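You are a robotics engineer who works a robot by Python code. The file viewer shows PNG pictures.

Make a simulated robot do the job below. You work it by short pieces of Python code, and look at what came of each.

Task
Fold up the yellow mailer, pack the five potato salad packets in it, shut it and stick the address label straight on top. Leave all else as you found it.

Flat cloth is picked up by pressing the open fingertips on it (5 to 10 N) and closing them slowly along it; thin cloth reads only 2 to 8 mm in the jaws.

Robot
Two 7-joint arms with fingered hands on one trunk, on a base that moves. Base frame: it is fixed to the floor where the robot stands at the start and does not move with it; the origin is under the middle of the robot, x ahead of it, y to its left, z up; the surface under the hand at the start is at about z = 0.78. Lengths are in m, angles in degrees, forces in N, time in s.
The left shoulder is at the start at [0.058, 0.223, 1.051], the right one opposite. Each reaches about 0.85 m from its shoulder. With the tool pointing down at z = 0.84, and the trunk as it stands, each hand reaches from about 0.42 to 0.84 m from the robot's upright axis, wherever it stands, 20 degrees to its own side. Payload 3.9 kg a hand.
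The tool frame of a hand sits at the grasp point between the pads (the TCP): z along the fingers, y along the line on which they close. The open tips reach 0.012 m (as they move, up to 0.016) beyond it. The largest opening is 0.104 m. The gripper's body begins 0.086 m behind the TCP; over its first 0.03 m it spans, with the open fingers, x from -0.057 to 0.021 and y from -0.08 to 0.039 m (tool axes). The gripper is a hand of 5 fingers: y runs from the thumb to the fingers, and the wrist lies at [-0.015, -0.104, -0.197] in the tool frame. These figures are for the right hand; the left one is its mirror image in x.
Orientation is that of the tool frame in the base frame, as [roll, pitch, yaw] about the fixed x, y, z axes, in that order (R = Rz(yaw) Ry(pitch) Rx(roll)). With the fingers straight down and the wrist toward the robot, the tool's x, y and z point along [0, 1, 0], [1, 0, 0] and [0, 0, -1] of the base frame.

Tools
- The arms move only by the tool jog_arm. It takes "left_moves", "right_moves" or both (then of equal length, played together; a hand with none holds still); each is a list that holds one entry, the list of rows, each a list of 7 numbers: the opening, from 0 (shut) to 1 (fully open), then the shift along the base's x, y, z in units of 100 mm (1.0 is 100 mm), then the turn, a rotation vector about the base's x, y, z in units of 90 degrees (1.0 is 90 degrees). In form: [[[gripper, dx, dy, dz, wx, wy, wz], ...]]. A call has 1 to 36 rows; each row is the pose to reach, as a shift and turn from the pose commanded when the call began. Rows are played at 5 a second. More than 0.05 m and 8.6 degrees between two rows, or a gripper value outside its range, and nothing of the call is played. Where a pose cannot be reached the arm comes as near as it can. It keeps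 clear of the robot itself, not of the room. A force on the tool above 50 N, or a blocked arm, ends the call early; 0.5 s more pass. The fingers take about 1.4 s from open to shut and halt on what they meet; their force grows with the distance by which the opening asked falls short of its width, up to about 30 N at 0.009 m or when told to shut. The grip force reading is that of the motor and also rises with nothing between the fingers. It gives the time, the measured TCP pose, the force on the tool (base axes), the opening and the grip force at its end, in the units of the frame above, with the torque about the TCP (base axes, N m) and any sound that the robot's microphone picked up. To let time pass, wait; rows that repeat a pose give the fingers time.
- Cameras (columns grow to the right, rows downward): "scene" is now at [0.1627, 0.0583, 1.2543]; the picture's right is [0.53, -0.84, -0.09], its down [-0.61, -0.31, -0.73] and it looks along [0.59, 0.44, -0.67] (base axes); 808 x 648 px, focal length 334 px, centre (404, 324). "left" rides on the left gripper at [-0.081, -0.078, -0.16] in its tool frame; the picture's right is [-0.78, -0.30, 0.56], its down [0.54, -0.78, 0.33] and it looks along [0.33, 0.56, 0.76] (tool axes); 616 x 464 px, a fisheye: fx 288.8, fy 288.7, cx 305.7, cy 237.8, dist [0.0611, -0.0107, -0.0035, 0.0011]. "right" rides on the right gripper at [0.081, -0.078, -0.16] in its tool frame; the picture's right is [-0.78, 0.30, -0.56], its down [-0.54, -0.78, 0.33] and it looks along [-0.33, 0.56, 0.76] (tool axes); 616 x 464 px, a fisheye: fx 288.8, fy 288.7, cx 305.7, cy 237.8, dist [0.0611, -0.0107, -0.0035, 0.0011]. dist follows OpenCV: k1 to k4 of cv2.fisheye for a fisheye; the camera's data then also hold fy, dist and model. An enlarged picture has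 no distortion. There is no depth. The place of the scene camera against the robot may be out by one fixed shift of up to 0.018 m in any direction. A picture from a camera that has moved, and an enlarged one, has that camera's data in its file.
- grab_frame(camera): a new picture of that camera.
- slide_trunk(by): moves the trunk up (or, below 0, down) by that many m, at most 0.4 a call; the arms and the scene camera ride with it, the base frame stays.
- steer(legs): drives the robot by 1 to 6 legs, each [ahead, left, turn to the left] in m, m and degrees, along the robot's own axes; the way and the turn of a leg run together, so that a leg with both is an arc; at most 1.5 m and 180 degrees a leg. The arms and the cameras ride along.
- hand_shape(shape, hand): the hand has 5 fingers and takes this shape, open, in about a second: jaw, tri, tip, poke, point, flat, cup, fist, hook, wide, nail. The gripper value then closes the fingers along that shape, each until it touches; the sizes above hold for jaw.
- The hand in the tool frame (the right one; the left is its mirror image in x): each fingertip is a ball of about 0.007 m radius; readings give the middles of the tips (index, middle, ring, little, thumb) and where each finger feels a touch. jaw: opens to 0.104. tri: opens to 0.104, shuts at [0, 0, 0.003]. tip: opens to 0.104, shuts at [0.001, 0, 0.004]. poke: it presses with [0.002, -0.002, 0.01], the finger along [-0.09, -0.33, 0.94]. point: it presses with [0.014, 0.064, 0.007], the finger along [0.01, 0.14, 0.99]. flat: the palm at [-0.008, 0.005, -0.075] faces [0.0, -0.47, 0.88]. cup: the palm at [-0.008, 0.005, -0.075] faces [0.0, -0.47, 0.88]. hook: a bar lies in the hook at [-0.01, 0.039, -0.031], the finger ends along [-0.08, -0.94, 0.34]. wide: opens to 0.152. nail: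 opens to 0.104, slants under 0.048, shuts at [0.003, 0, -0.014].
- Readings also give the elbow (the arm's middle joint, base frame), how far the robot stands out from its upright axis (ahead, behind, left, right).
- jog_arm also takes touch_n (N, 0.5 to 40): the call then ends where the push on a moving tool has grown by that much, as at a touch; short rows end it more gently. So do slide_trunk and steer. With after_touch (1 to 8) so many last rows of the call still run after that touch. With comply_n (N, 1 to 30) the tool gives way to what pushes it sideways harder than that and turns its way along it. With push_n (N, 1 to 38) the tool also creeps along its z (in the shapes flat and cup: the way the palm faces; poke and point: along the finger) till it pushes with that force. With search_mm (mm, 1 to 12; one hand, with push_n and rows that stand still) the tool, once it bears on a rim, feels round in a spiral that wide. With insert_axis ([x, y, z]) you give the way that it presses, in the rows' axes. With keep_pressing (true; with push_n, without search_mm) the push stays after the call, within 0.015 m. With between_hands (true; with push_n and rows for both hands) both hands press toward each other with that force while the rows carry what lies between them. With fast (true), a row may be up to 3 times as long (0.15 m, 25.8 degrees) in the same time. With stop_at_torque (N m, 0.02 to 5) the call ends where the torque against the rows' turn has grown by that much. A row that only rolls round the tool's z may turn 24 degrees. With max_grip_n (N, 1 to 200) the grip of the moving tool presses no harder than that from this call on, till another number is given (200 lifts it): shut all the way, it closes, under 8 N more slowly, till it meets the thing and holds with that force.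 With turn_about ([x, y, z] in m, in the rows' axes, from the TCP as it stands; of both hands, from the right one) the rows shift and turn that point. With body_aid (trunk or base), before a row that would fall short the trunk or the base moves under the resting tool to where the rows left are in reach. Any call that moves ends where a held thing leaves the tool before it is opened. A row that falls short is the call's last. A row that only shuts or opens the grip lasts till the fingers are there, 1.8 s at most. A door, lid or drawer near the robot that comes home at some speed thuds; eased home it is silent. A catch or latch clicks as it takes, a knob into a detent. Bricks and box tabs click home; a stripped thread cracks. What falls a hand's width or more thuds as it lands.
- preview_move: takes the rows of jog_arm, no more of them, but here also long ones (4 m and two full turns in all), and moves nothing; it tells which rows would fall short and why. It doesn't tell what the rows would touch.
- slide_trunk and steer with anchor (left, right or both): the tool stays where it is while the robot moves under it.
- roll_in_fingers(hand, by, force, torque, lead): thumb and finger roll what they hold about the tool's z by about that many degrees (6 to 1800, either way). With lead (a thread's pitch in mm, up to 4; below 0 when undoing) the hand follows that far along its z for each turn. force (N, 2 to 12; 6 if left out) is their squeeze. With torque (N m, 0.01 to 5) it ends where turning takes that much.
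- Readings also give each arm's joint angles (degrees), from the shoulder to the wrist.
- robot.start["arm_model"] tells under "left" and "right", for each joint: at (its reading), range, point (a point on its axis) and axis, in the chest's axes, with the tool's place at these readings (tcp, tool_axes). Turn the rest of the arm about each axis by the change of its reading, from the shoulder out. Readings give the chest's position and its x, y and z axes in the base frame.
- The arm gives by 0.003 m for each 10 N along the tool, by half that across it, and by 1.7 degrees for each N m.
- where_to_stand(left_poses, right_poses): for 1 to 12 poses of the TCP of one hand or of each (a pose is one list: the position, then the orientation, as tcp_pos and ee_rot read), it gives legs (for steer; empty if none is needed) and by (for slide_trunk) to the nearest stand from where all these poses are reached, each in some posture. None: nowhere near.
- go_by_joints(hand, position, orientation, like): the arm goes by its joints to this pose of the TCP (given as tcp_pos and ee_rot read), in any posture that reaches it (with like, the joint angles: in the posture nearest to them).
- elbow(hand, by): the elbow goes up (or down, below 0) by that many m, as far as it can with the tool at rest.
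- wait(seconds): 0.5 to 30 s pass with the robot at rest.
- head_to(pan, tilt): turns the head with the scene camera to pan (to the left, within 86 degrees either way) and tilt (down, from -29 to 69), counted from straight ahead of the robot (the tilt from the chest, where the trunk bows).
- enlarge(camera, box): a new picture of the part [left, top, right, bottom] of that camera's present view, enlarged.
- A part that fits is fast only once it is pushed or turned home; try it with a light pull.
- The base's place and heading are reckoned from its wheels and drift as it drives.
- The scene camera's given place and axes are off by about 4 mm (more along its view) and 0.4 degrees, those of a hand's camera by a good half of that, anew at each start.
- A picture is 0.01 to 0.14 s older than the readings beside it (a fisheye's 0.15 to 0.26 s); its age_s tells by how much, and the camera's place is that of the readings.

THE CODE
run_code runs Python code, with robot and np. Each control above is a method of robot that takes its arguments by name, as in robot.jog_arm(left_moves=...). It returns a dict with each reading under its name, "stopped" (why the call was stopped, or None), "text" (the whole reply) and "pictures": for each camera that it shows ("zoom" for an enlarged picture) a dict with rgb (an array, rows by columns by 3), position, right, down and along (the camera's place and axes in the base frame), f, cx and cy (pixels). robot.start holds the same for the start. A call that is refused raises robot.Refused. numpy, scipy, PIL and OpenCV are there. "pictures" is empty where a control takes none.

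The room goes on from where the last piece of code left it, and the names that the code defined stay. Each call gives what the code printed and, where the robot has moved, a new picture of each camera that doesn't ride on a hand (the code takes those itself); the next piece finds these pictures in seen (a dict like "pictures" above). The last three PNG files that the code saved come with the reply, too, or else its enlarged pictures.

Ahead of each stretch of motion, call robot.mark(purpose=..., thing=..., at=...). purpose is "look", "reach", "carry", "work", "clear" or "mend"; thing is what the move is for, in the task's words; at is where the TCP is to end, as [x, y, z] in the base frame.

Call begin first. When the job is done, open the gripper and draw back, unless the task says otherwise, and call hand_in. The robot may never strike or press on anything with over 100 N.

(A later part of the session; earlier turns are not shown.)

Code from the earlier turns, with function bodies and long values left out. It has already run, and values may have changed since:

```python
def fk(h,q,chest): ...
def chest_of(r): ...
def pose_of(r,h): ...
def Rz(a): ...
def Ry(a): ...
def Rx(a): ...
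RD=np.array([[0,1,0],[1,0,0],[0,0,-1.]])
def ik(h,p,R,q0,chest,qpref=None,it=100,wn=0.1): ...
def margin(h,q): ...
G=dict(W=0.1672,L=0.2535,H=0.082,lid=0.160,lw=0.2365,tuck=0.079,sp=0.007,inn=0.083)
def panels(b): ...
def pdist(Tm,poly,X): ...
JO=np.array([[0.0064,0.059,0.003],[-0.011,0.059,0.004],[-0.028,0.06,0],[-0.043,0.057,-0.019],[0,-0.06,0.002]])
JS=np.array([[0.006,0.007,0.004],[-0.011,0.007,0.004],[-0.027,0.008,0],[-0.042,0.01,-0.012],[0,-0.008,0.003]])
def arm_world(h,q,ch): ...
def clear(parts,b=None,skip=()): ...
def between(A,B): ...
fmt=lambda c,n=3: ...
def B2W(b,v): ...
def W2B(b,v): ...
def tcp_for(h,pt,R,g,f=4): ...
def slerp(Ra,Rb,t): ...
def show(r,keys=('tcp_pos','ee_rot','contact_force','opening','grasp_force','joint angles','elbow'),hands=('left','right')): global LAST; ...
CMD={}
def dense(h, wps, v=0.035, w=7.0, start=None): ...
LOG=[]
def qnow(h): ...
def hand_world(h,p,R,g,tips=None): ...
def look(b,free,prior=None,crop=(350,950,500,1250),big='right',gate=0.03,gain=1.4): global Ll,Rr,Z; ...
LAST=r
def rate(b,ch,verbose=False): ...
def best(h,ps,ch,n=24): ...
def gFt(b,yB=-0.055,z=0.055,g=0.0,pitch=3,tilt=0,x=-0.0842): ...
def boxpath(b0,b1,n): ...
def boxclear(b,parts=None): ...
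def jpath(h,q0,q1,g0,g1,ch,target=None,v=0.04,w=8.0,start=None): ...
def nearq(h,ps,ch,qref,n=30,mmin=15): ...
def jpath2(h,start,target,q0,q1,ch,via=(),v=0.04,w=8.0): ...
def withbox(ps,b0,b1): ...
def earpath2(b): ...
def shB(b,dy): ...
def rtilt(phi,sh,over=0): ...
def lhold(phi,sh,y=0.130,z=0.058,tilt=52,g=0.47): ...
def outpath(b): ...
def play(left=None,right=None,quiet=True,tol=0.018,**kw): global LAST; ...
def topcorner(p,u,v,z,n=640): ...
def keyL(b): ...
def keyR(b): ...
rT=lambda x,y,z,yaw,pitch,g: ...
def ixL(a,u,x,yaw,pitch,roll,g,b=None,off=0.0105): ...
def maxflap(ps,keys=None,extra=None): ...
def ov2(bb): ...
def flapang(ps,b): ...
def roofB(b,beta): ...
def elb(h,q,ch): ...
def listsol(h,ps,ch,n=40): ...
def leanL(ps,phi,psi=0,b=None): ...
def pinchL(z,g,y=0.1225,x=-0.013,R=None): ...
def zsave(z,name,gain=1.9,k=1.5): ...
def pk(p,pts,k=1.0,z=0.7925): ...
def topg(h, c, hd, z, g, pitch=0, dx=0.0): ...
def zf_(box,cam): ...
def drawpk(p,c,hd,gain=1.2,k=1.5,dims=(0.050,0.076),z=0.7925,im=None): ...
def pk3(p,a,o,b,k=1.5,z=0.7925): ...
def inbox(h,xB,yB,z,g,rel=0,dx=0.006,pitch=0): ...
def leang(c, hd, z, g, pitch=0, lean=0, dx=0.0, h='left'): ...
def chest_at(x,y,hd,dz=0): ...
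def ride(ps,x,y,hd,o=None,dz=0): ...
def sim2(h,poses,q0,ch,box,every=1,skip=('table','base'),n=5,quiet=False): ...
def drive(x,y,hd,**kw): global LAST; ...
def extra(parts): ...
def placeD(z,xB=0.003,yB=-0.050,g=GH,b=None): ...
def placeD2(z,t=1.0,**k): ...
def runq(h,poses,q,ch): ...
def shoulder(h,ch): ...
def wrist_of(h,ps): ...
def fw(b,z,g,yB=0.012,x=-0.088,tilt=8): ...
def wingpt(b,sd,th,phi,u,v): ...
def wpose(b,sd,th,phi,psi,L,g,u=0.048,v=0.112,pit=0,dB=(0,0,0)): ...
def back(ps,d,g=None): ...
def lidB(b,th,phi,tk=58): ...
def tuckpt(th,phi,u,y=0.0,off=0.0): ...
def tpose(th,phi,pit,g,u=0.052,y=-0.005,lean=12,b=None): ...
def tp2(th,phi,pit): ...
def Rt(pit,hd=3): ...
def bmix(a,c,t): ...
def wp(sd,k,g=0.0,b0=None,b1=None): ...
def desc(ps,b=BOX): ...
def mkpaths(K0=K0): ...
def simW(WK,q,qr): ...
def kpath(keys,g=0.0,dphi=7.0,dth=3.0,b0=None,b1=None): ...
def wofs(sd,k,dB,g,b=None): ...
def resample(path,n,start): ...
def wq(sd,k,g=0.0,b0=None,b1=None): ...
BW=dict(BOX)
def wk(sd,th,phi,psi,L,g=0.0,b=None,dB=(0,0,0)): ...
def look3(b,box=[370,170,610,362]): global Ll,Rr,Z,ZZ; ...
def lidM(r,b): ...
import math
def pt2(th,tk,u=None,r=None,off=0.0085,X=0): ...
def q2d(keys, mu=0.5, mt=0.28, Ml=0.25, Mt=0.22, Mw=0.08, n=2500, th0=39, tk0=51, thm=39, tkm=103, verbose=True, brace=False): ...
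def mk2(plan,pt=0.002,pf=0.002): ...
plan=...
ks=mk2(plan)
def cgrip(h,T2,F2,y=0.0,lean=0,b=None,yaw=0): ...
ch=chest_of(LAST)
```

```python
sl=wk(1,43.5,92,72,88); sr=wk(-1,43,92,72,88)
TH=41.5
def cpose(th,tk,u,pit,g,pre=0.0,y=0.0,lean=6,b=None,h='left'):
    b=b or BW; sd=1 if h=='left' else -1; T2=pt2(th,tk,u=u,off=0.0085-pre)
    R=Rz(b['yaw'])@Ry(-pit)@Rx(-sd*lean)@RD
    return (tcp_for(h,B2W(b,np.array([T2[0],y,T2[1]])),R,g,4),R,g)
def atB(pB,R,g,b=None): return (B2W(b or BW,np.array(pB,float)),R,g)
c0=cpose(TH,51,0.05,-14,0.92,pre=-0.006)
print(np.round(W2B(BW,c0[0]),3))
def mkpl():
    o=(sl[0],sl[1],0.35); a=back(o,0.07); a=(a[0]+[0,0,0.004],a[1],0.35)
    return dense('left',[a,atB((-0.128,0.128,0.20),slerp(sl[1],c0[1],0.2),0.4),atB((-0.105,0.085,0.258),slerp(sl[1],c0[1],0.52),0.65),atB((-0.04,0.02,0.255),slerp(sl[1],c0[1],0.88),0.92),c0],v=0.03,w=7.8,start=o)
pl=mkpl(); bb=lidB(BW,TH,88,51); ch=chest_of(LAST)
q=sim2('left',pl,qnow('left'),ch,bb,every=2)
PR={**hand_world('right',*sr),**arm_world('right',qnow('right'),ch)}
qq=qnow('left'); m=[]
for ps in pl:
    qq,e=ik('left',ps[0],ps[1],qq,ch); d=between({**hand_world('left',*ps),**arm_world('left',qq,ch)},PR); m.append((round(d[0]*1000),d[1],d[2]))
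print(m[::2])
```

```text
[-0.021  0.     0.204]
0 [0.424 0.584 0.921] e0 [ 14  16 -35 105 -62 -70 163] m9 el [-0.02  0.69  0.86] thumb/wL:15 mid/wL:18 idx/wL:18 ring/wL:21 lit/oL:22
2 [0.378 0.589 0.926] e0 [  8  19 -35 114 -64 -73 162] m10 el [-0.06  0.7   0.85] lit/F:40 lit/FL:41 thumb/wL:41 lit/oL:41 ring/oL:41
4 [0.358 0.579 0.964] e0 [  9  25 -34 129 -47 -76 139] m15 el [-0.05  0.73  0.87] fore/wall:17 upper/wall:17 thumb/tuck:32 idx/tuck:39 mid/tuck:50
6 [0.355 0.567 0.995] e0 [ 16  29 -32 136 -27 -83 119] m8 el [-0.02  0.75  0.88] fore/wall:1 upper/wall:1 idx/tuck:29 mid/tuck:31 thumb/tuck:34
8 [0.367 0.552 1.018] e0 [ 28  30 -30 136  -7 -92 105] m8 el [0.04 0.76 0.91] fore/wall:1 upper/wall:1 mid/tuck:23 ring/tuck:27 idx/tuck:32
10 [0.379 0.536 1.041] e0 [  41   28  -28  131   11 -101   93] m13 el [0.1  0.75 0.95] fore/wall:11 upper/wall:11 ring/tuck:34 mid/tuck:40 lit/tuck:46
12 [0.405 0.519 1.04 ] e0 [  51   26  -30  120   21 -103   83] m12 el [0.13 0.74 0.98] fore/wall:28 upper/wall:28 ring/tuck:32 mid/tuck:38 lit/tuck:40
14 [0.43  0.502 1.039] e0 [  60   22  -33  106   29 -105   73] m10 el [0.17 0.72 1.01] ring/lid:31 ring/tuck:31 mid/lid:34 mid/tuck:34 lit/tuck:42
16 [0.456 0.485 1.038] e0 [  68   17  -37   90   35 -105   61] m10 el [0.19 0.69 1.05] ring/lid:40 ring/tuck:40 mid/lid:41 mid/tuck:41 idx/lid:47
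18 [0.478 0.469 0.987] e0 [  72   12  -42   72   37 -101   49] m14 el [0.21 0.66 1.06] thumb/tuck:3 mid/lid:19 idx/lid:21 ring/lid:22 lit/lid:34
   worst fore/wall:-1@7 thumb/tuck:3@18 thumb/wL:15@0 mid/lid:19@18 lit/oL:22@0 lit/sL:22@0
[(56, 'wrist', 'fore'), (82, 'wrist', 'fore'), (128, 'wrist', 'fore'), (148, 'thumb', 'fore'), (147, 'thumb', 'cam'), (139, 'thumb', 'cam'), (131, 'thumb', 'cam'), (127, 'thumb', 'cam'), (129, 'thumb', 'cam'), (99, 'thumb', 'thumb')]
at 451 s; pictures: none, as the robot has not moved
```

```python
import time
from scipy.spatial.transform import Rotation as Rot
PB=panels(bb); keep=['lid','tuck','wL','F','oL']
def score(path,q0,h='left',other=PR,chs=None,skipn=1):
    q=q0.copy(); mw=9; mb=9; mo=9; mm=99
    for i,ps in enumerate(path):
        q,e=ik(h,ps[0],ps[1],q,ch,it=6); P=fk(h,q,ch)[2]; el=P[3]
        mw=min(mw,0.815+0.076*el[0]-el[1]-0.06); mm=min(mm,margin(h,q)-(100*e/0.01 if e>0.002 else 0))
        if skipn<=i<len(path)-1:
            S=np.vstack(list(hand_world(h,*ps).values()))
            for n_ in keep: mb=min(mb,(pdist(PB[n_][0],PB[n_][1],S[:,:3])-S[:,3]).min())
    return mw,mb,mm
o=(sl[0],sl[1],0.35)
def mk(x):
    w=[atB(x[0:3],sl[1],0.35)]
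    for j,(t,g) in enumerate(((x[12],0.45),(x[13],0.7),(x[14],0.92))):
        R=Rot.from_rotvec(x[15+3*j:18+3*j]).as_matrix()@slerp(sl[1],c0[1],float(np.clip(t,0,1))); w.append(atB(x[3+3*j:6+3*j],R,g))
    return dense('left',w+[c0],v=0.03,w=7.8,start=o)
x=np.array([-0.085,0.135,0.145, -0.085,0.155,0.21, -0.05,0.11,0.262, -0.02,0.03,0.255, 0.1,0.45,0.88]+[0]*9,float)
def cost(x):
    p=mk(x); mw,mb,mm=score(p,qnow('left')); return -min(mw,0.045)*1000-2*min(mb,0.018)*1000-1.5*min(mm,10)+0.8*len(p),(mw,mb,mm,len(p))
rng=np.random.default_rng(0); cb,ib=cost(x); print(cb,ib); t0=time.time(); sg=np.array([0.008]*12+[0.06]*3+[0.08]*9); it=0
while time.time()-t0<40:
    y=x+sg*rng.normal(size=24)*(rng.random(24)<0.35); c,i_=cost(y); it+=1
    if c<=cb: x,cb,ib=y,c,i_
print(it,cb,ib,np.round(x,3)); xl=x.copy(); pl=mk(xl)
q=sim2('left',pl,qnow('left'),ch,bb,every=2)
```

```text
2.5170857049034687 (np.float64(-0.016593735649288843), np.float64(0.007735916879380498), np.float64(9.736544123749585), 20)
147 -77.50499802190635 (np.float64(0.04850796671321539), np.float64(0.01815272297059332), np.float64(9.403332014604237), 22) [-0.087  0.12   0.145 -0.129  0.149  0.215 -0.053  0.113  0.243 -0.021  0.057  0.25   0.13   0.51   0.95   0.328  0.3    0.084 -0.111  0.158  0.023
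 -0.02  -0.05  -0.177]
0 [0.419 0.577 0.924] e0 [ 14  16 -36 106 -63 -71 162] m10 el [-0.02  0.68  0.85] mid/wL:13 idx/wL:13 ring/wL:16 lit/oL:19 lit/sL:19
2 [0.381 0.578 0.942] e0 [ 11  18 -36 117 -59 -76 148] m24 el [-0.04  0.69  0.85] thumb/tuck:37 mid/wL:38 ring/wL:41 idx/wL:43 idx/tuck:44
4 [0.362 0.586 0.97 ] e0 [ 13  20 -35 127 -50 -86 124] m17 el [-0.03  0.7   0.86] thumb/tuck:26 idx/tuck:43 fore/wall:49 upper/wall:49 mid/tuck:53
6 [0.343 0.594 0.998] e0 [ 19  20 -34 135 -43 -98 102] m9 el [0.01 0.7  0.87] thumb/tuck:41 fore/wall:51 upper/wall:51 idx/tuck:62 mid/tuck:68
8 [0.376 0.586 1.01 ] e0 [ 27  20 -24 133 -18 -99  93] m11 el [0.04 0.71 0.89] thumb/tuck:21 idx/tuck:47 mid/tuck:49 fore/wall:52 upper/wall:52
10 [0.408 0.578 1.021] e0 [  35   19  -15  124    5 -100   84] m15 el [0.08 0.71 0.91] thumb/tuck:24 idx/lid:36 mid/lid:36 mid/tuck:37 idx/tuck:38
12 [0.431 0.567 1.027] e0 [  43   19  -13  114   18 -101   74] m14 el [0.12 0.71 0.94] mid/lid:24 mid/tuck:26 ring/lid:27 mid/wL:28 ring/wL:31
14 [0.443 0.553 1.029] e0 [  51   20  -17  106   26 -102   62] m13 el [0.14 0.71 0.97] ring/lid:27 ring/tuck:28 ring/wL:29 mid/lid:31 mid/tuck:31
16 [0.455 0.539 1.031] e0 [  59   19  -22   95   32 -103   50] m12 el [0.17 0.7  1.  ] thumb/tuck:39 ring/lid:42 ring/tuck:42 mid/lid:44 mid/tuck:44
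18 [0.467 0.526 1.033] e0 [  67   17  -27   83   36 -104   37] m11 el [0.19 0.69 1.04] thumb/tuck:44 mid/lid:54 mid/tuck:55 idx/lid:55 idx/tuck:56
20 [0.475 0.488 1.002] e0 [  68   11  -32   77   31 -104   42] m11 el [0.2  0.66 1.04] thumb/tuck:17 mid/lid:31 idx/lid:33 ring/lid:33 idx/tuck:45
21 [0.478 0.469 0.987] e0 [  68    8  -34   72   29 -104   45] m11 el [0.2  0.64 1.04] thumb/tuck:3 mid/lid:19 idx/lid:21 ring/lid:22 lit/lid:34
   worst thumb/tuck:3@21 mid/wL:13@0 lit/oL:19@0 lit/sL:19@0 mid/lid:19@21 lit/FL:21@0
at 451 s; pictures: none, as the robot has not moved
```

```python
robot.mark(purpose='work',thing='yellow mailer (lower lid, wings inside)',at=[float(v) for v in sl[0]])
r=play(left=dense('left',[sl+(2,)]),right=dense('right',[sr+(2,)])); show(r)
fl=np.array(r['left_contact_force']); fr_=np.array(r['right_contact_force'])
if not r['stopped'] and fl[2]<8 and fr_[2]<8:
    robot.mark(purpose='clear',thing='yellow mailer (left lid wing)',at=[float(v) for v in sl[0]])
    r=play(left=[(sl[0],sl[1],0.35)]); show(r)
look3(dict(BW,lid=41,wL=89,wR=90))
```

```text
t 451.6 stopped: None
  left tcp_pos [0.446, 0.5829, 0.9216] ee_rot [-179.1, 88.0, 174.6] contact [-1.5, 2.8, 0.3] opening 0.0063 grasp_f 17.8 joint a [17.3, 14.6, -34.8, 100.8, -62.0, -69.5, 163.2] elbow [-0.0012, 0.6775, 0.8614]
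  right tcp_pos [0.4907, 0.3545, 0.9196] ee_rot [179.6, -88.3, 29.0] contact [0.9, -2.8, 4.8] opening 0.0058 grasp_f 18.4 joint a [36.5, 11.8, -58.9, 86.2, -51.6, -63.9, 172.7] elbow [0.0852, 0.1081, 0.8984]
  > left_touch: [[-0.0069, 0.0033, 0.0037], [0.0109, 0.005, 0.0062], [0.0272, 0.0036, 0.0012], -, [-0.0015, -0.0008, -0.0008]]
  > right_touch: [[0.0025, 0.0025, 0.0037], [-0.0099, 0.0047, 0.0049], [-0.0269, 0.0017, 0.0022], -, [0.0013, -0.0025, -0.0011]]
  > left joints allow a turn about the tool's z of: [360.0, -100.0]
  > right joints allow a turn about the tool's z of: [120.0, -350.0]
t 453.2 stopped: None
  left tcp_pos [0.4467, 0.5802, 0.9214] ee_rot [-179.3, 87.8, 174.0] contact [0.1, -0.1, 0.6] opening 0.037 grasp_f 0.1 joint a [17.5, 14.6, -34.8, 100.8, -61.7, -69.3, 162.8] elbow [-0.0024, 0.678, 0.8598]
  right tcp_pos [0.4906, 0.3545, 0.9178] ee_rot [175.3, -88.3, 33.4] contact [-0.8, -1.8, 4.2] opening 0.0058 grasp_f 18.7 joint a [36.4, 11.8, -58.9, 86.3, -51.6, -63.9, 172.6] elbow [0.0852, 0.1081, 0.8984]
  > left_mean force: [-0.6, 1.15, -0.06]
  > right_mean force: [-0.06, -2.37, 4.16]
  > right_touch: [[0.003, 0.0035, 0.0046], [-0.011, 0.0028, 0.0047], [-0.0267, 0.0018, 0.0013], -, [0.0006, -0.002, -0.0015]]
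  > left joints allow a turn about the tool's z of: [360.0, -100.0]
left [[-0.019, 0.138, 0.144], [-0.019, 0.138, 0.127], [-0.024, 0.14, 0.111], [-0.035, 0.146, 0.096], [-0.036, 0.089, 0.138]]
right [[-0.026, -0.12, 0.137], [-0.024, -0.123, 0.124], [-0.029, -0.122, 0.108], [-0.041, -0.129, 0.093], [-0.031, -0.109, 0.135]]
at 453 s; pictures: scene, a.png, b.png
```

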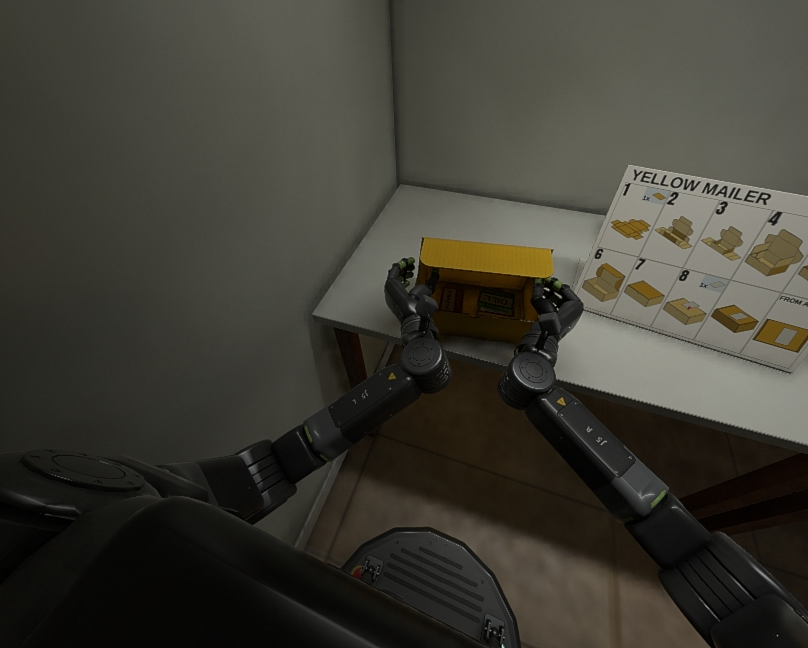

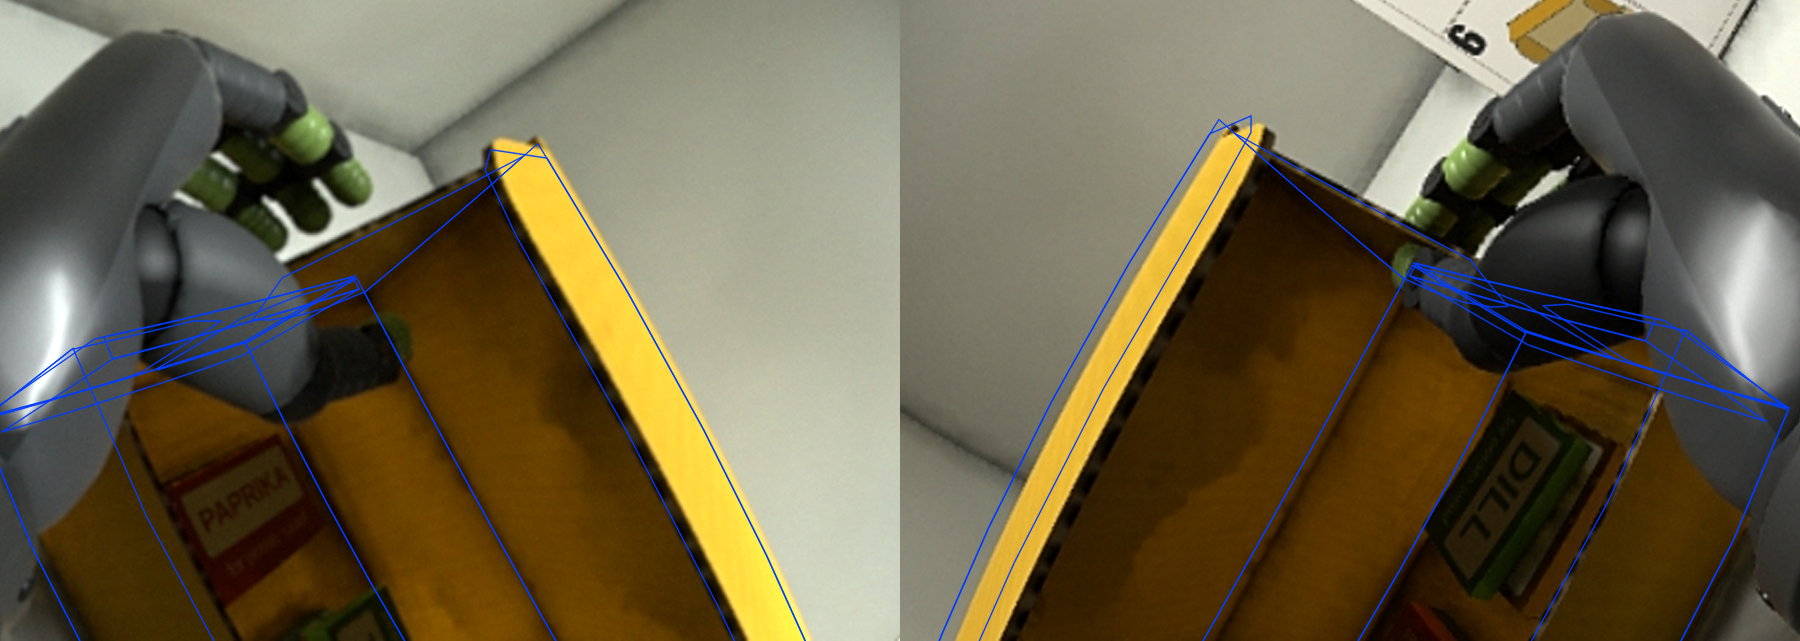

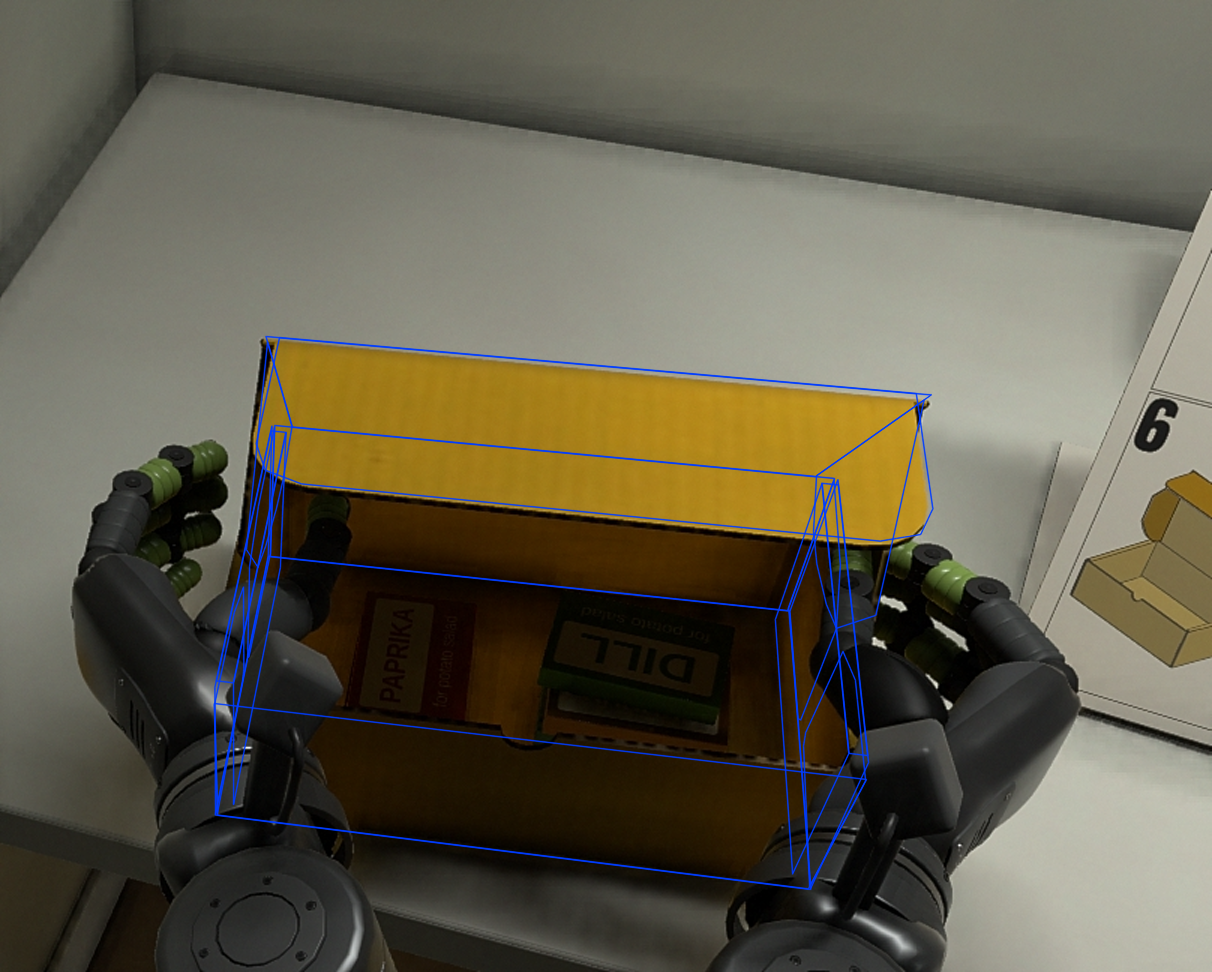

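```python
TH=42; c0=cpose(TH,50,0.05,-14,0.92,pre=-0.007)
xl=np.array([-0.09,0.122,0.145, -0.118,0.146,0.212, -0.055,0.11,0.246, -0.022,0.045,0.245, 0.13,0.51,0.95, 0.32,0.3,0.08, -0.08,0.16,0.02, -0.02,-0.03,-0.08])
pl=mk(xl); bb=lidB(BW,TH,87,51)
q=sim2('left',pl,qnow('left'),ch,bb,quiet=True); print(len(pl),score(pl,qnow('left')))
if score(pl,qnow('left'))[0]>0.035:
    robot.mark(purpose='reach',thing='yellow mailer (lid and tuck flap)',at=[float(v) for v in c0[0]])
    r=play(left=pl); show(r)
    BOX=look(bb,['x','y','yaw','lid','tuck'],prior={'lid':10},crop=(200,800,600,1350),big='left',gate=0.012); print(BOX)
```

```text
worst thumb/tuck:5@22 mid/wL:12@0 lit/oL:18@0 lit/sL:18@0 mid/lid:20@22 lit/FL:20@0
23 (np.float64(0.04918476682108047), np.float64(0.015714466562826622), np.float64(9.208696159161772))
t 458.2 stopped: None
  left tcp_pos [0.4776, 0.4677, 0.988] ee_rot [-166.3, 5.8, 102.8] contact [0.1, -0.2, -0.4] opening 0.097 grasp_f 0.0 joint a [70.9, 11.5, -41.6, 73.6, 35.6, -102.1, 49.8] elbow [0.2081, 0.6572, 1.0568]
  right tcp_pos [0.4916, 0.3546, 0.9167] ee_rot [179.9, -88.0, 28.9] contact [0.1, -0.8, 0.3] opening 0.0062 grasp_f 17.6 joint a [36.3, 11.8, -59.1, 86.2, -51.5, -63.8, 172.6] elbow [0.0852, 0.1081, 0.8984]
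  > right_touch: [[0.0065, 0.0028, 0.0045], [-0.011, 0.0035, 0.004], [-0.0287, 0.0029, 0.0027], -, [0.0016, -0.0017, 0.0]]
  > left joints allow a turn about the tool's z of: [100.0, -70.0]
sfit {'x': '0.5001±1.4', 'y': '0.4762±1.0', 'yaw': '10.9±0.5', 'lid': '42.9±0.4', 'tuck': '55.2±2.7'} n [131, 139, 170] med 1.6 in2mm 59%
left [[0.029, -0.011, 0.189], [0.028, 0.007, 0.186], [0.029, 0.024, 0.189], [0.028, 0.04, 0.205], [-0.079, -0.004, 0.216]]
right [[-0.026, -0.123, 0.141], [-0.026, -0.125, 0.123], [-0.029, -0.124, 0.106], [-0.041, -0.132, 0.092], [-0.032, -0.112, 0.134]]
{'x': 0.5001, 'y': 0.4762, 'yaw': 10.9, 'F': 85, 'z': 0.783, 'B': 89, 'lid': 42.9, 'wL': 87, 'sR': 90, 'iR': 90, 'FR': 90, 'BR': 90, 'oR': 90, 'FL': 90, 'BL': 90, 'oL': 90, 'sL': 90, 'iL': 90, 'tuck': 55.2, 'wR': 87}
at 458 s; pictures: scene, a.png, b.png
```

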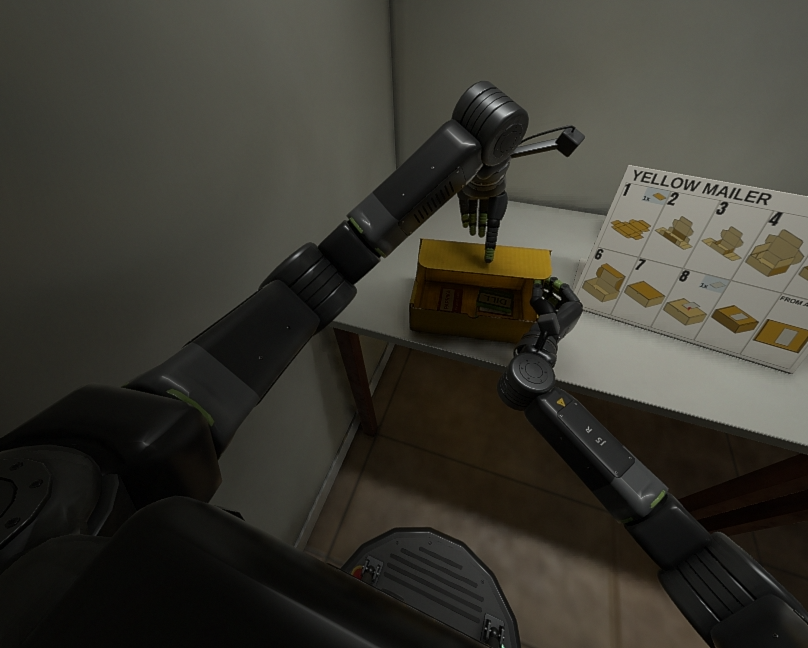

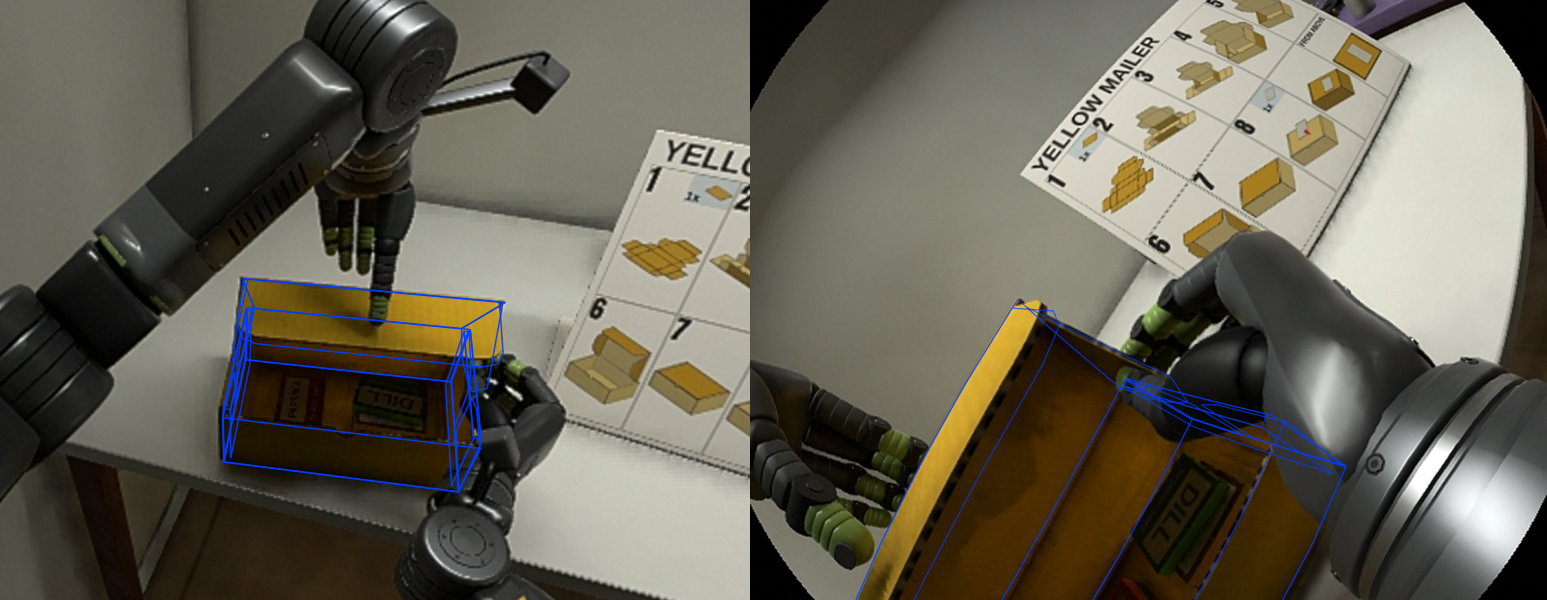

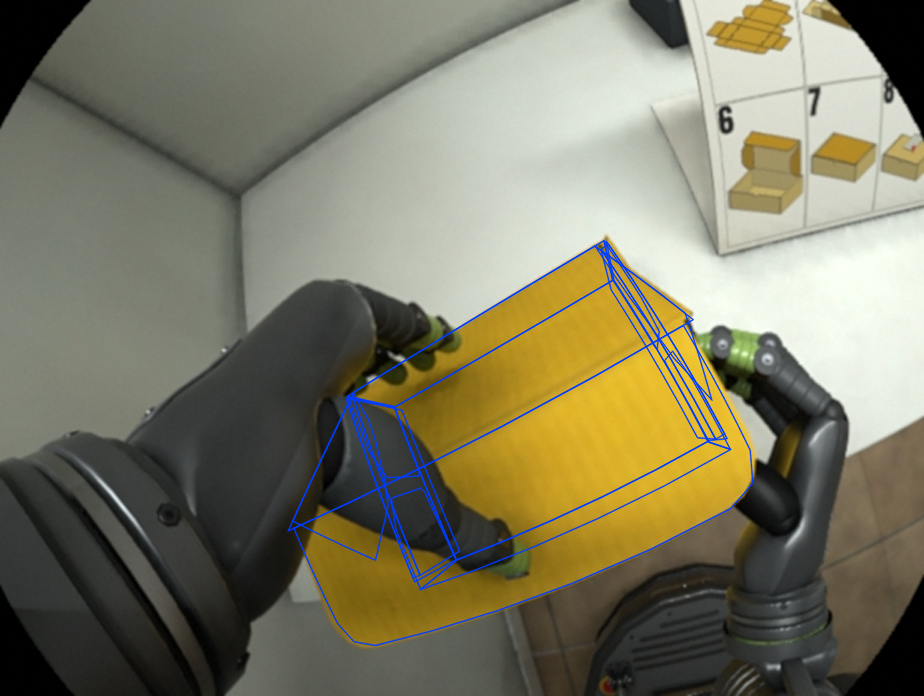

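```python
BW=dict(BOX,x=0.5005,y=0.4755,lid=42.3,tuck=52)
for tk in (70,80,90): print(tk,fmt([o_ for o_ in clear(hand_world('right',*pose_of(LAST,'right'),0.35),dict(BW,tuck=tk)) if o_[2]=='tuck'],3))
plan=[(42.5,80,0.05,0.07,0.5,0.5),(44,95,0.05,0.074,1,1),(48,108,0.048,0.075,1.5,1),(57,112,0.045,0.075,1.5,1),(66,112,0.042,0.075,1.5,1),(72,108,0.04,0.075,1.5,1)]
ks=mk2(plan); CP=[cgrip('left',*k,y=0.0,lean=3,b=BW) for k in ks]
q=qnow('left'); ch=chest_of(LAST)
for p_,ps,k in zip(plan,CP,ks):
    q,e=ik('left',ps[0],ps[1],q,ch); b=lidB(BW,p_[0],88,p_[1])
    print(p_[:2],np.round(W2B(BW,ps[0]),3),'g%.2f'%ps[2],'pit%.0f'%math.degrees(math.atan2(k[1][1]-k[0][1],k[1][0]-k[0][0])),np.round(np.degrees(q)).astype(int),np.round(elb('left',q,ch),2),fmt(clear({**hand_world('left',*ps),**arm_world('left',q,ch)},b,('table','base')),7))
print(JS,JO)
```

```text
70 thumb/tuck:22 palm/tuck:43 idx/tuck:45
80 thumb/tuck:11 palm/tuck:41 idx/tuck:42
90 thumb/tuck:3 idx/tuck:41 palm/tuck:43
(42.5, 80) [-0.022  0.     0.17 ] g0.84 pit-15 [  69   11  -44   71   34 -100   48] [0.2  0.66 1.05] mid/lid:-5 idx/lid:-4 ring/lid:-2 thumb/tuck:-2 lit/lid:11 thumb/lid:23 lit/tuck:33
(44, 95) [-0.02   0.     0.159] g0.77 pit-9 [ 66  13 -45  77  31 -96  50] [0.2  0.66 1.03] mid/lid:-6 idx/lid:-5 ring/lid:-3 thumb/tuck:-2 lit/lid:9 thumb/lid:17 lit/tuck:30
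(48, 108) [-0.019  0.     0.149] g0.67 pit-3 [ 62  15 -47  83  26 -93  53] [0.18 0.68 1.02] mid/lid:-6 idx/lid:-5 ring/lid:-3 thumb/tuck:-2 lit/lid:8 thumb/lid:13 lit/tuck:30
(57, 112) [-0.027  0.     0.133] g0.63 pit5 [ 58  18 -51  91  18 -89  58] [0.17 0.69 0.99] mid/lid:-6 idx/lid:-5 ring/lid:-3 thumb/tuck:-1 lit/lid:9 thumb/lid:11 lit/tuck:33
(66, 112) [-0.034  0.     0.117] g0.62 pit12 [ 54  20 -54  96  10 -85  63] [0.15 0.7  0.98] mid/lid:-6 idx/lid:-4 ring/lid:-2 thumb/tuck:-1 lit/lid:9 thumb/lid:10 thumb/F:22
(72, 108) [-0.038  0.     0.105] g0.65 pit16 [ 51  21 -56  98   4 -83  66] [0.14 0.71 0.97] mid/lid:-5 idx/lid:-4 ring/lid:-2 thumb/tuck:-1 thumb/F:8 lit/lid:10 thumb/lid:11
[[ 0.006  0.007  0.004]
 [-0.011  0.007  0.004]
 [-0.027  0.008  0.   ]
 [-0.042  0.01  -0.012]
 [ 0.    -0.008  0.003]] [[ 0.0064  0.059   0.003 ]
 [-0.011   0.059   0.004 ]
 [-0.028   0.06    0.    ]
 [-0.043   0.057  -0.019 ]
 [ 0.     -0.06    0.002 ]]
at 458 s; pictures: none, as the robot has not moved
```

```python
plan=[(42.5,77,0.05,0.068,0.5,-0.3),(44,95,0.05,0.074,1,0),(48,108,0.048,0.075,1.5,0),(57,112,0.045,0.075,1.5,0),(66,112,0.042,0.075,1.5,0),(72,108,0.04,0.075,1.5,0)]
ks=mk2(plan); CP=[cgrip('left',*k,y=0.0,lean=3,b=BW) for k in ks]
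mid_=cpose(42.5,63,0.05,-15,0.9,pre=0.0,lean=4)
pl=dense('left',[mid_+(2,),CP[0]+(3,)])
robot.mark(purpose='work',thing='yellow mailer (fold tuck flap, hold lid)',at=[float(v) for v in CP[0][0]])
r=play(left=pl); show(r)
if not r['stopped'] and np.linalg.norm(r['left_contact_force'])<12:
    robot.mark(purpose='clear',thing='yellow mailer (right lid wing)',at=[float(v) for v in CMD['right'][0]])
    r=play(right=[(CMD['right'][0],CMD['right'][1],0.35)]); show(r)
BOX=look(dict(BW,tuck=76),['x','y','yaw','lid','tuck'],prior={'lid':10},crop=(200,800,600,1350),big='left',gate=0.012); print(BOX)
```

```text
[left is [ 2. -1.  4.] mm off its aim]
t 459.6 stopped: None
  left tcp_pos [0.4803, 0.4702, 0.9589] ee_rot [-165.8, 3.2, 102.0] contact [0.4, 0.5, 5.9] opening 0.0924 grasp_f 5.0 joint a [70.0, 12.1, -45.2, 71.9, 36.0, -99.7, 49.5] elbow [0.2049, 0.6588, 1.0531]
  right tcp_pos [0.4914, 0.3554, 0.9158] ee_rot [179.9, -88.0, 28.9] contact [0.1, 0.0, 0.0] opening 0.0047 grasp_f 18.2 joint a [36.3, 11.8, -59.1, 86.3, -51.4, -63.9, 172.5] elbow [0.0832, 0.1085, 0.8975]
  > left_touch: [[-0.0045, 0.044, 0.0098], -, -, -, [-0.0001, -0.0418, 0.0088]]
  > right_touch: [[0.0059, 0.0027, 0.0048], [-0.0115, 0.003, 0.0052], [-0.0291, 0.0025, 0.0025], -, [0.0014, -0.0014, 0.0004]]
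  > left joints allow a turn about the tool's z of: [90.0, -60.0]
t 461.4 stopped: None
  left tcp_pos [0.478, 0.4703, 0.9556] ee_rot [-165.8, 3.1, 101.9] contact [-0.7, 0.6, 4.8] opening 0.0899 grasp_f 4.7 joint a [69.8, 12.1, -45.4, 71.9, 35.9, -99.5, 49.5] elbow [0.2054, 0.6583, 1.051]
  right tcp_pos [0.4897, 0.3554, 0.9156] ee_rot [178.7, -87.9, 30.3] contact [-0.1, -0.4, 0.3] opening 0.0377 grasp_f 0.1 joint a [36.4, 11.9, -59.0, 86.3, -51.2, -63.7, 172.4] elbow [0.0847, 0.1071, 0.901]
  > left_mean force: [-0.16, 0.06, 4.31]
  > left_touch: [[-0.0048, 0.0458, 0.0101], -, -, -, [-0.0004, -0.0414, 0.0078]]
  > right_mean force: [-0.14, 0.22, -0.83]
  > right joints allow a turn about the tool's z of: [120.0, -350.0]
sfit {'x': '0.5005±0.9', 'y': '0.4781±0.9', 'yaw': '10.8±0.5', 'lid': '44.6±0.3', 'tuck': '82.7±1.0'} n [97, 139, 111] med 0.7 in2mm 67%
left [[0.022, -0.01, 0.155], [0.023, 0.007, 0.156], [0.021, 0.023, 0.158], [0.026, 0.04, 0.173], [-0.07, -0.004, 0.18]]
right [[-0.021, -0.141, 0.139], [-0.023, -0.141, 0.121], [-0.027, -0.143, 0.104], [-0.038, -0.148, 0.09], [-0.04, -0.093, 0.132]]
{'x': 0.5005, 'y': 0.4781, 'yaw': 10.8, 'F': 85, 'z': 0.783, 'B': 89, 'lid': 44.6, 'wL': 87, 'sR': 90, 'iR': 90, 'FR': 90, 'BR': 90, 'oR': 90, 'FL': 90, 'BL': 90, 'oL': 90, 'sL': 90, 'iL': 90, 'tuck': 82.7, 'wR': 87}
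at 461 s; pictures: scene, a.png, b.png
```

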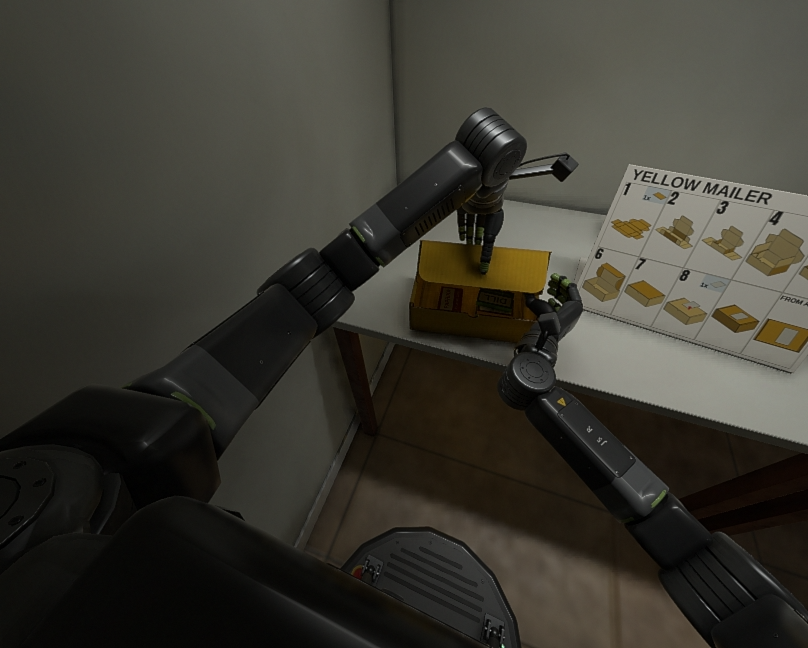

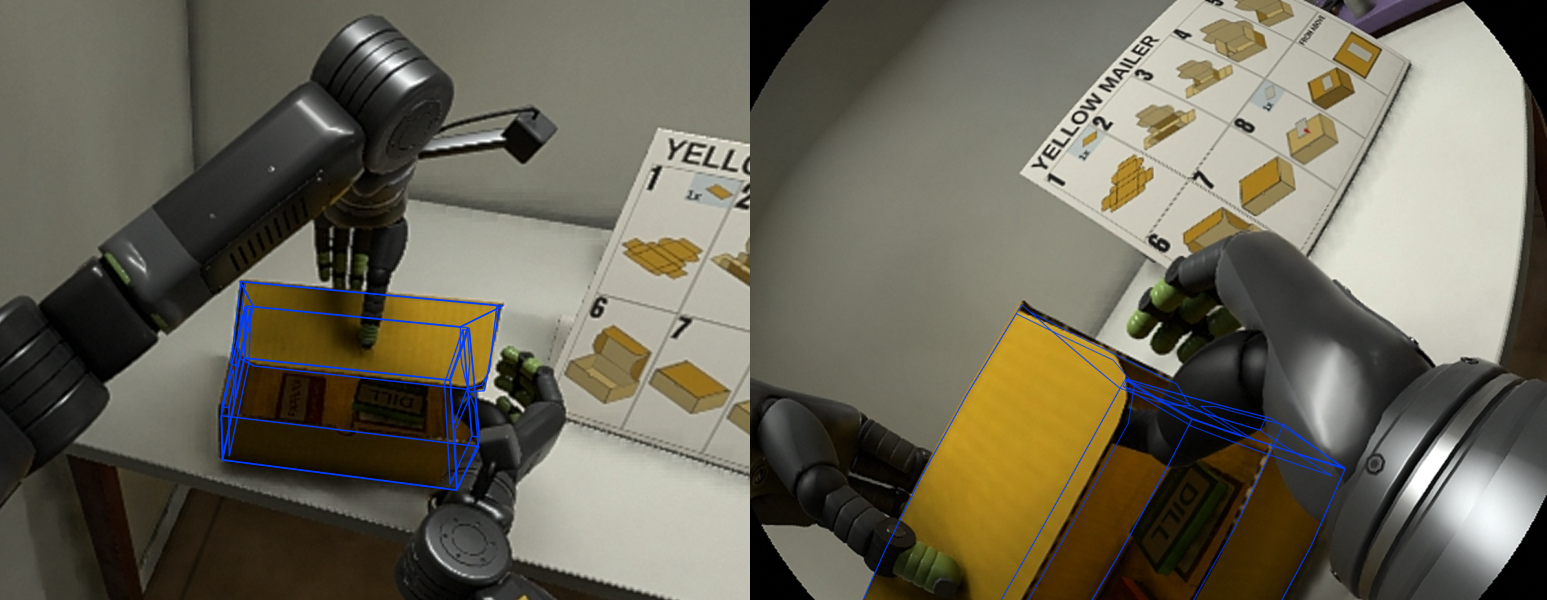

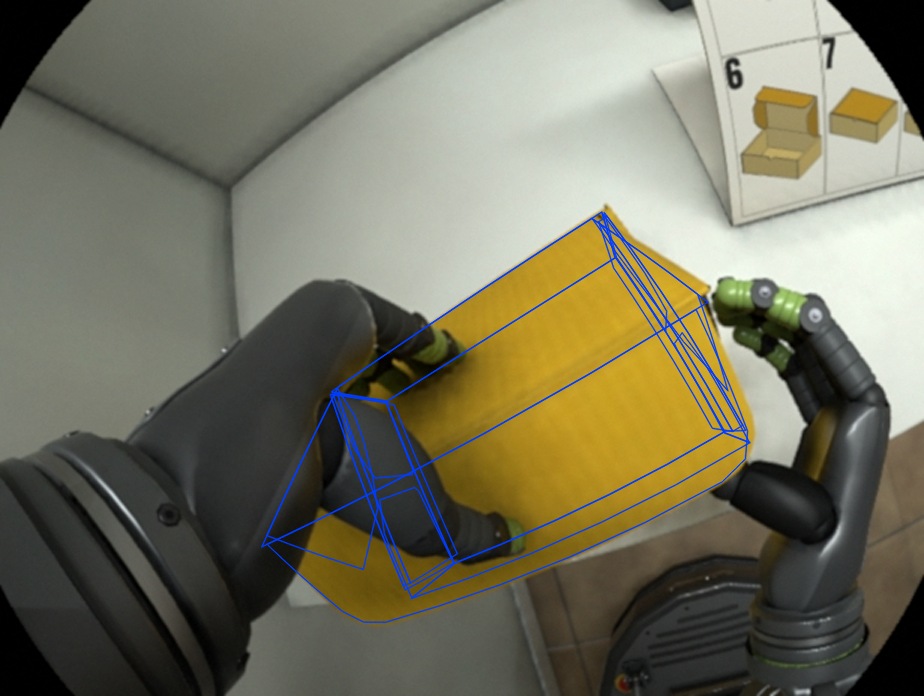

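```python
BW=dict(BW,y=0.477,yaw=10.8)
CP=[cgrip('left',*k,y=-0.001,lean=3,b=BW) for k in ks]
cr=CMD['right']; a=back(cr,0.075); e=back(cr,0.13); e=(e[0]+[0,-0.025,0.01],Rot.from_rotvec(np.radians(-12)*cr[1][:,2]*0).as_matrix()@slerp(cr[1],Rz(42)@RD,0.18),0.35)
pr=dense('right',[a+(3,),e+(5,)])
pl=dense('left',[CMD['left']+(2,),CP[1]+(3,),CP[2]+(3,),CP[3]+(3,)])
ch=chest_of(LAST); qr=sim2('right',pr,qnow('right'),ch,dict(BOX),every=2)
q,_=ik('left',CP[5][0],CP[5][1],qnow('left'),ch); print(between({**hand_world('left',*CP[5]),**arm_world('left',q,ch)},{**hand_world('right',*pr[-1]),**arm_world('right',qr,ch)}))
```

```text
0 [0.471 0.342 0.919] e0 [ 34  15 -59  92 -51 -65 171] m1 el [0.07 0.09 0.89] thumb/tuck:6 thumb/wR:12 mid/wR:22 idx/wR:23 ring/wR:24
2 [0.427 0.318 0.92 ] e0 [ 29  21 -59 103 -52 -69 169] m3 el [0.04 0.06 0.89] thumb/tuck:23 ring/oR:44 ring/F:45 thumb/wR:45 ring/FR:45
4 [0.408 0.297 0.925] e0 [ 29  30 -60 111 -47 -65 163] m9 el [0.03 0.01 0.9 ] thumb/tuck:50 thumb/F:65 thumb/FR:66 thumb/oR:69 ring/F:69
6 [0.388 0.277 0.93 ] e0 [ 29  39 -61 118 -42 -61 158] m14 el [ 0.02 -0.04  0.93] thumb/tuck:79 thumb/F:88 thumb/FR:88 idx/tuck:91 thumb/oR:92
7 [0.379 0.266 0.932] e0 [ 30  44 -62 121 -39 -58 156] m16 el [ 0.02 -0.06  0.95] thumb/tuck:95 thumb/F:101 thumb/FR:101 idx/tuck:102 thumb/oR:105
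   worst thumb/tuck:6@0 thumb/wR:12@0 lit/oR:26@0 lit/sR:26@0 lit/FR:27@0 lit/iR:32@0
(np.float64(0.10284861152446266), 'cam', 'thumb')
at 461 s; pictures: none, as the robot has not moved
```

```python
robot.mark(purpose='work',thing='yellow mailer (tuck flap in, lower lid)',at=[float(v) for v in CP[3][0]])
r=play(left=pl,right=pr); show(r)
BOX=look(dict(BW,lid=56,tuck=110),['x','y','yaw','lid','tuck'],prior={'lid':10},crop=(200,800,600,1350),big='right',gate=0.012); print(BOX)
print('tuck tip',np.round(tuckpt(BOX['lid'],BOX['tuck'],0.077),4))
```

```text
t 464.5 stopped: None
  left tcp_pos [0.4744, 0.4709, 0.9206] ee_rot [173.5, 2.9, 100.4] contact [-1.2, -0.6, 2.9] opening 0.0867 grasp_f 5.2 joint a [58.7, 18.9, -52.0, 91.6, 18.2, -89.0, 59.2] elbow [0.168, 0.6952, 0.9973]
  right tcp_pos [0.3784, 0.2665, 0.9319] ee_rot [139.7, -71.1, 83.8] contact [-0.4, 0.2, 0.6] opening 0.0377 grasp_f 0.1 joint a [18.9, 38.7, -48.0, 120.5, -38.9, -51.1, 146.3] elbow [-0.0191, -0.0335, 0.9133]
  > left_touch: [[-0.0046, 0.0416, 0.0106], -, -, -, [0.0001, -0.0403, 0.0069]]
  > left joints allow a turn about the tool's z of: [140.0, -100.0]
  > right joints allow a turn about the tool's z of: [130.0, -210.0]
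sfit {'x': '0.5124±0.8', 'y': '0.4781±0.8', 'yaw': '9.3±0.5', 'lid': '61.3±0.7', 'tuck': '90.8±3.3'} n [71, 135, 102] med 1.3 in2mm 67%
left [[0.007, -0.005, 0.137], [0.01, 0.011, 0.138], [0.007, 0.027, 0.141], [0.006, 0.043, 0.155], [-0.084, -0.001, 0.128]]
right [[-0.148, -0.203, 0.159], [-0.151, -0.208, 0.142], [-0.154, -0.217, 0.127], [-0.165, -0.228, 0.117], [-0.18, -0.166, 0.143]]
{'x': 0.5124, 'y': 0.4781, 'yaw': 9.3, 'F': 85, 'z': 0.783, 'B': 89, 'lid': 61.3, 'wL': 87, 'sR': 90, 'iR': 90, 'FR': 90, 'BR': 90, 'oR': 90, 'FL': 90, 'BL': 90, 'oL': 90, 'sL': 90, 'iL': 90, 'tuck': 90.8, 'wR': 87}
tuck tip [-0.0958  0.      0.0912]
at 465 s; pictures: scene, a.png, b.png
```

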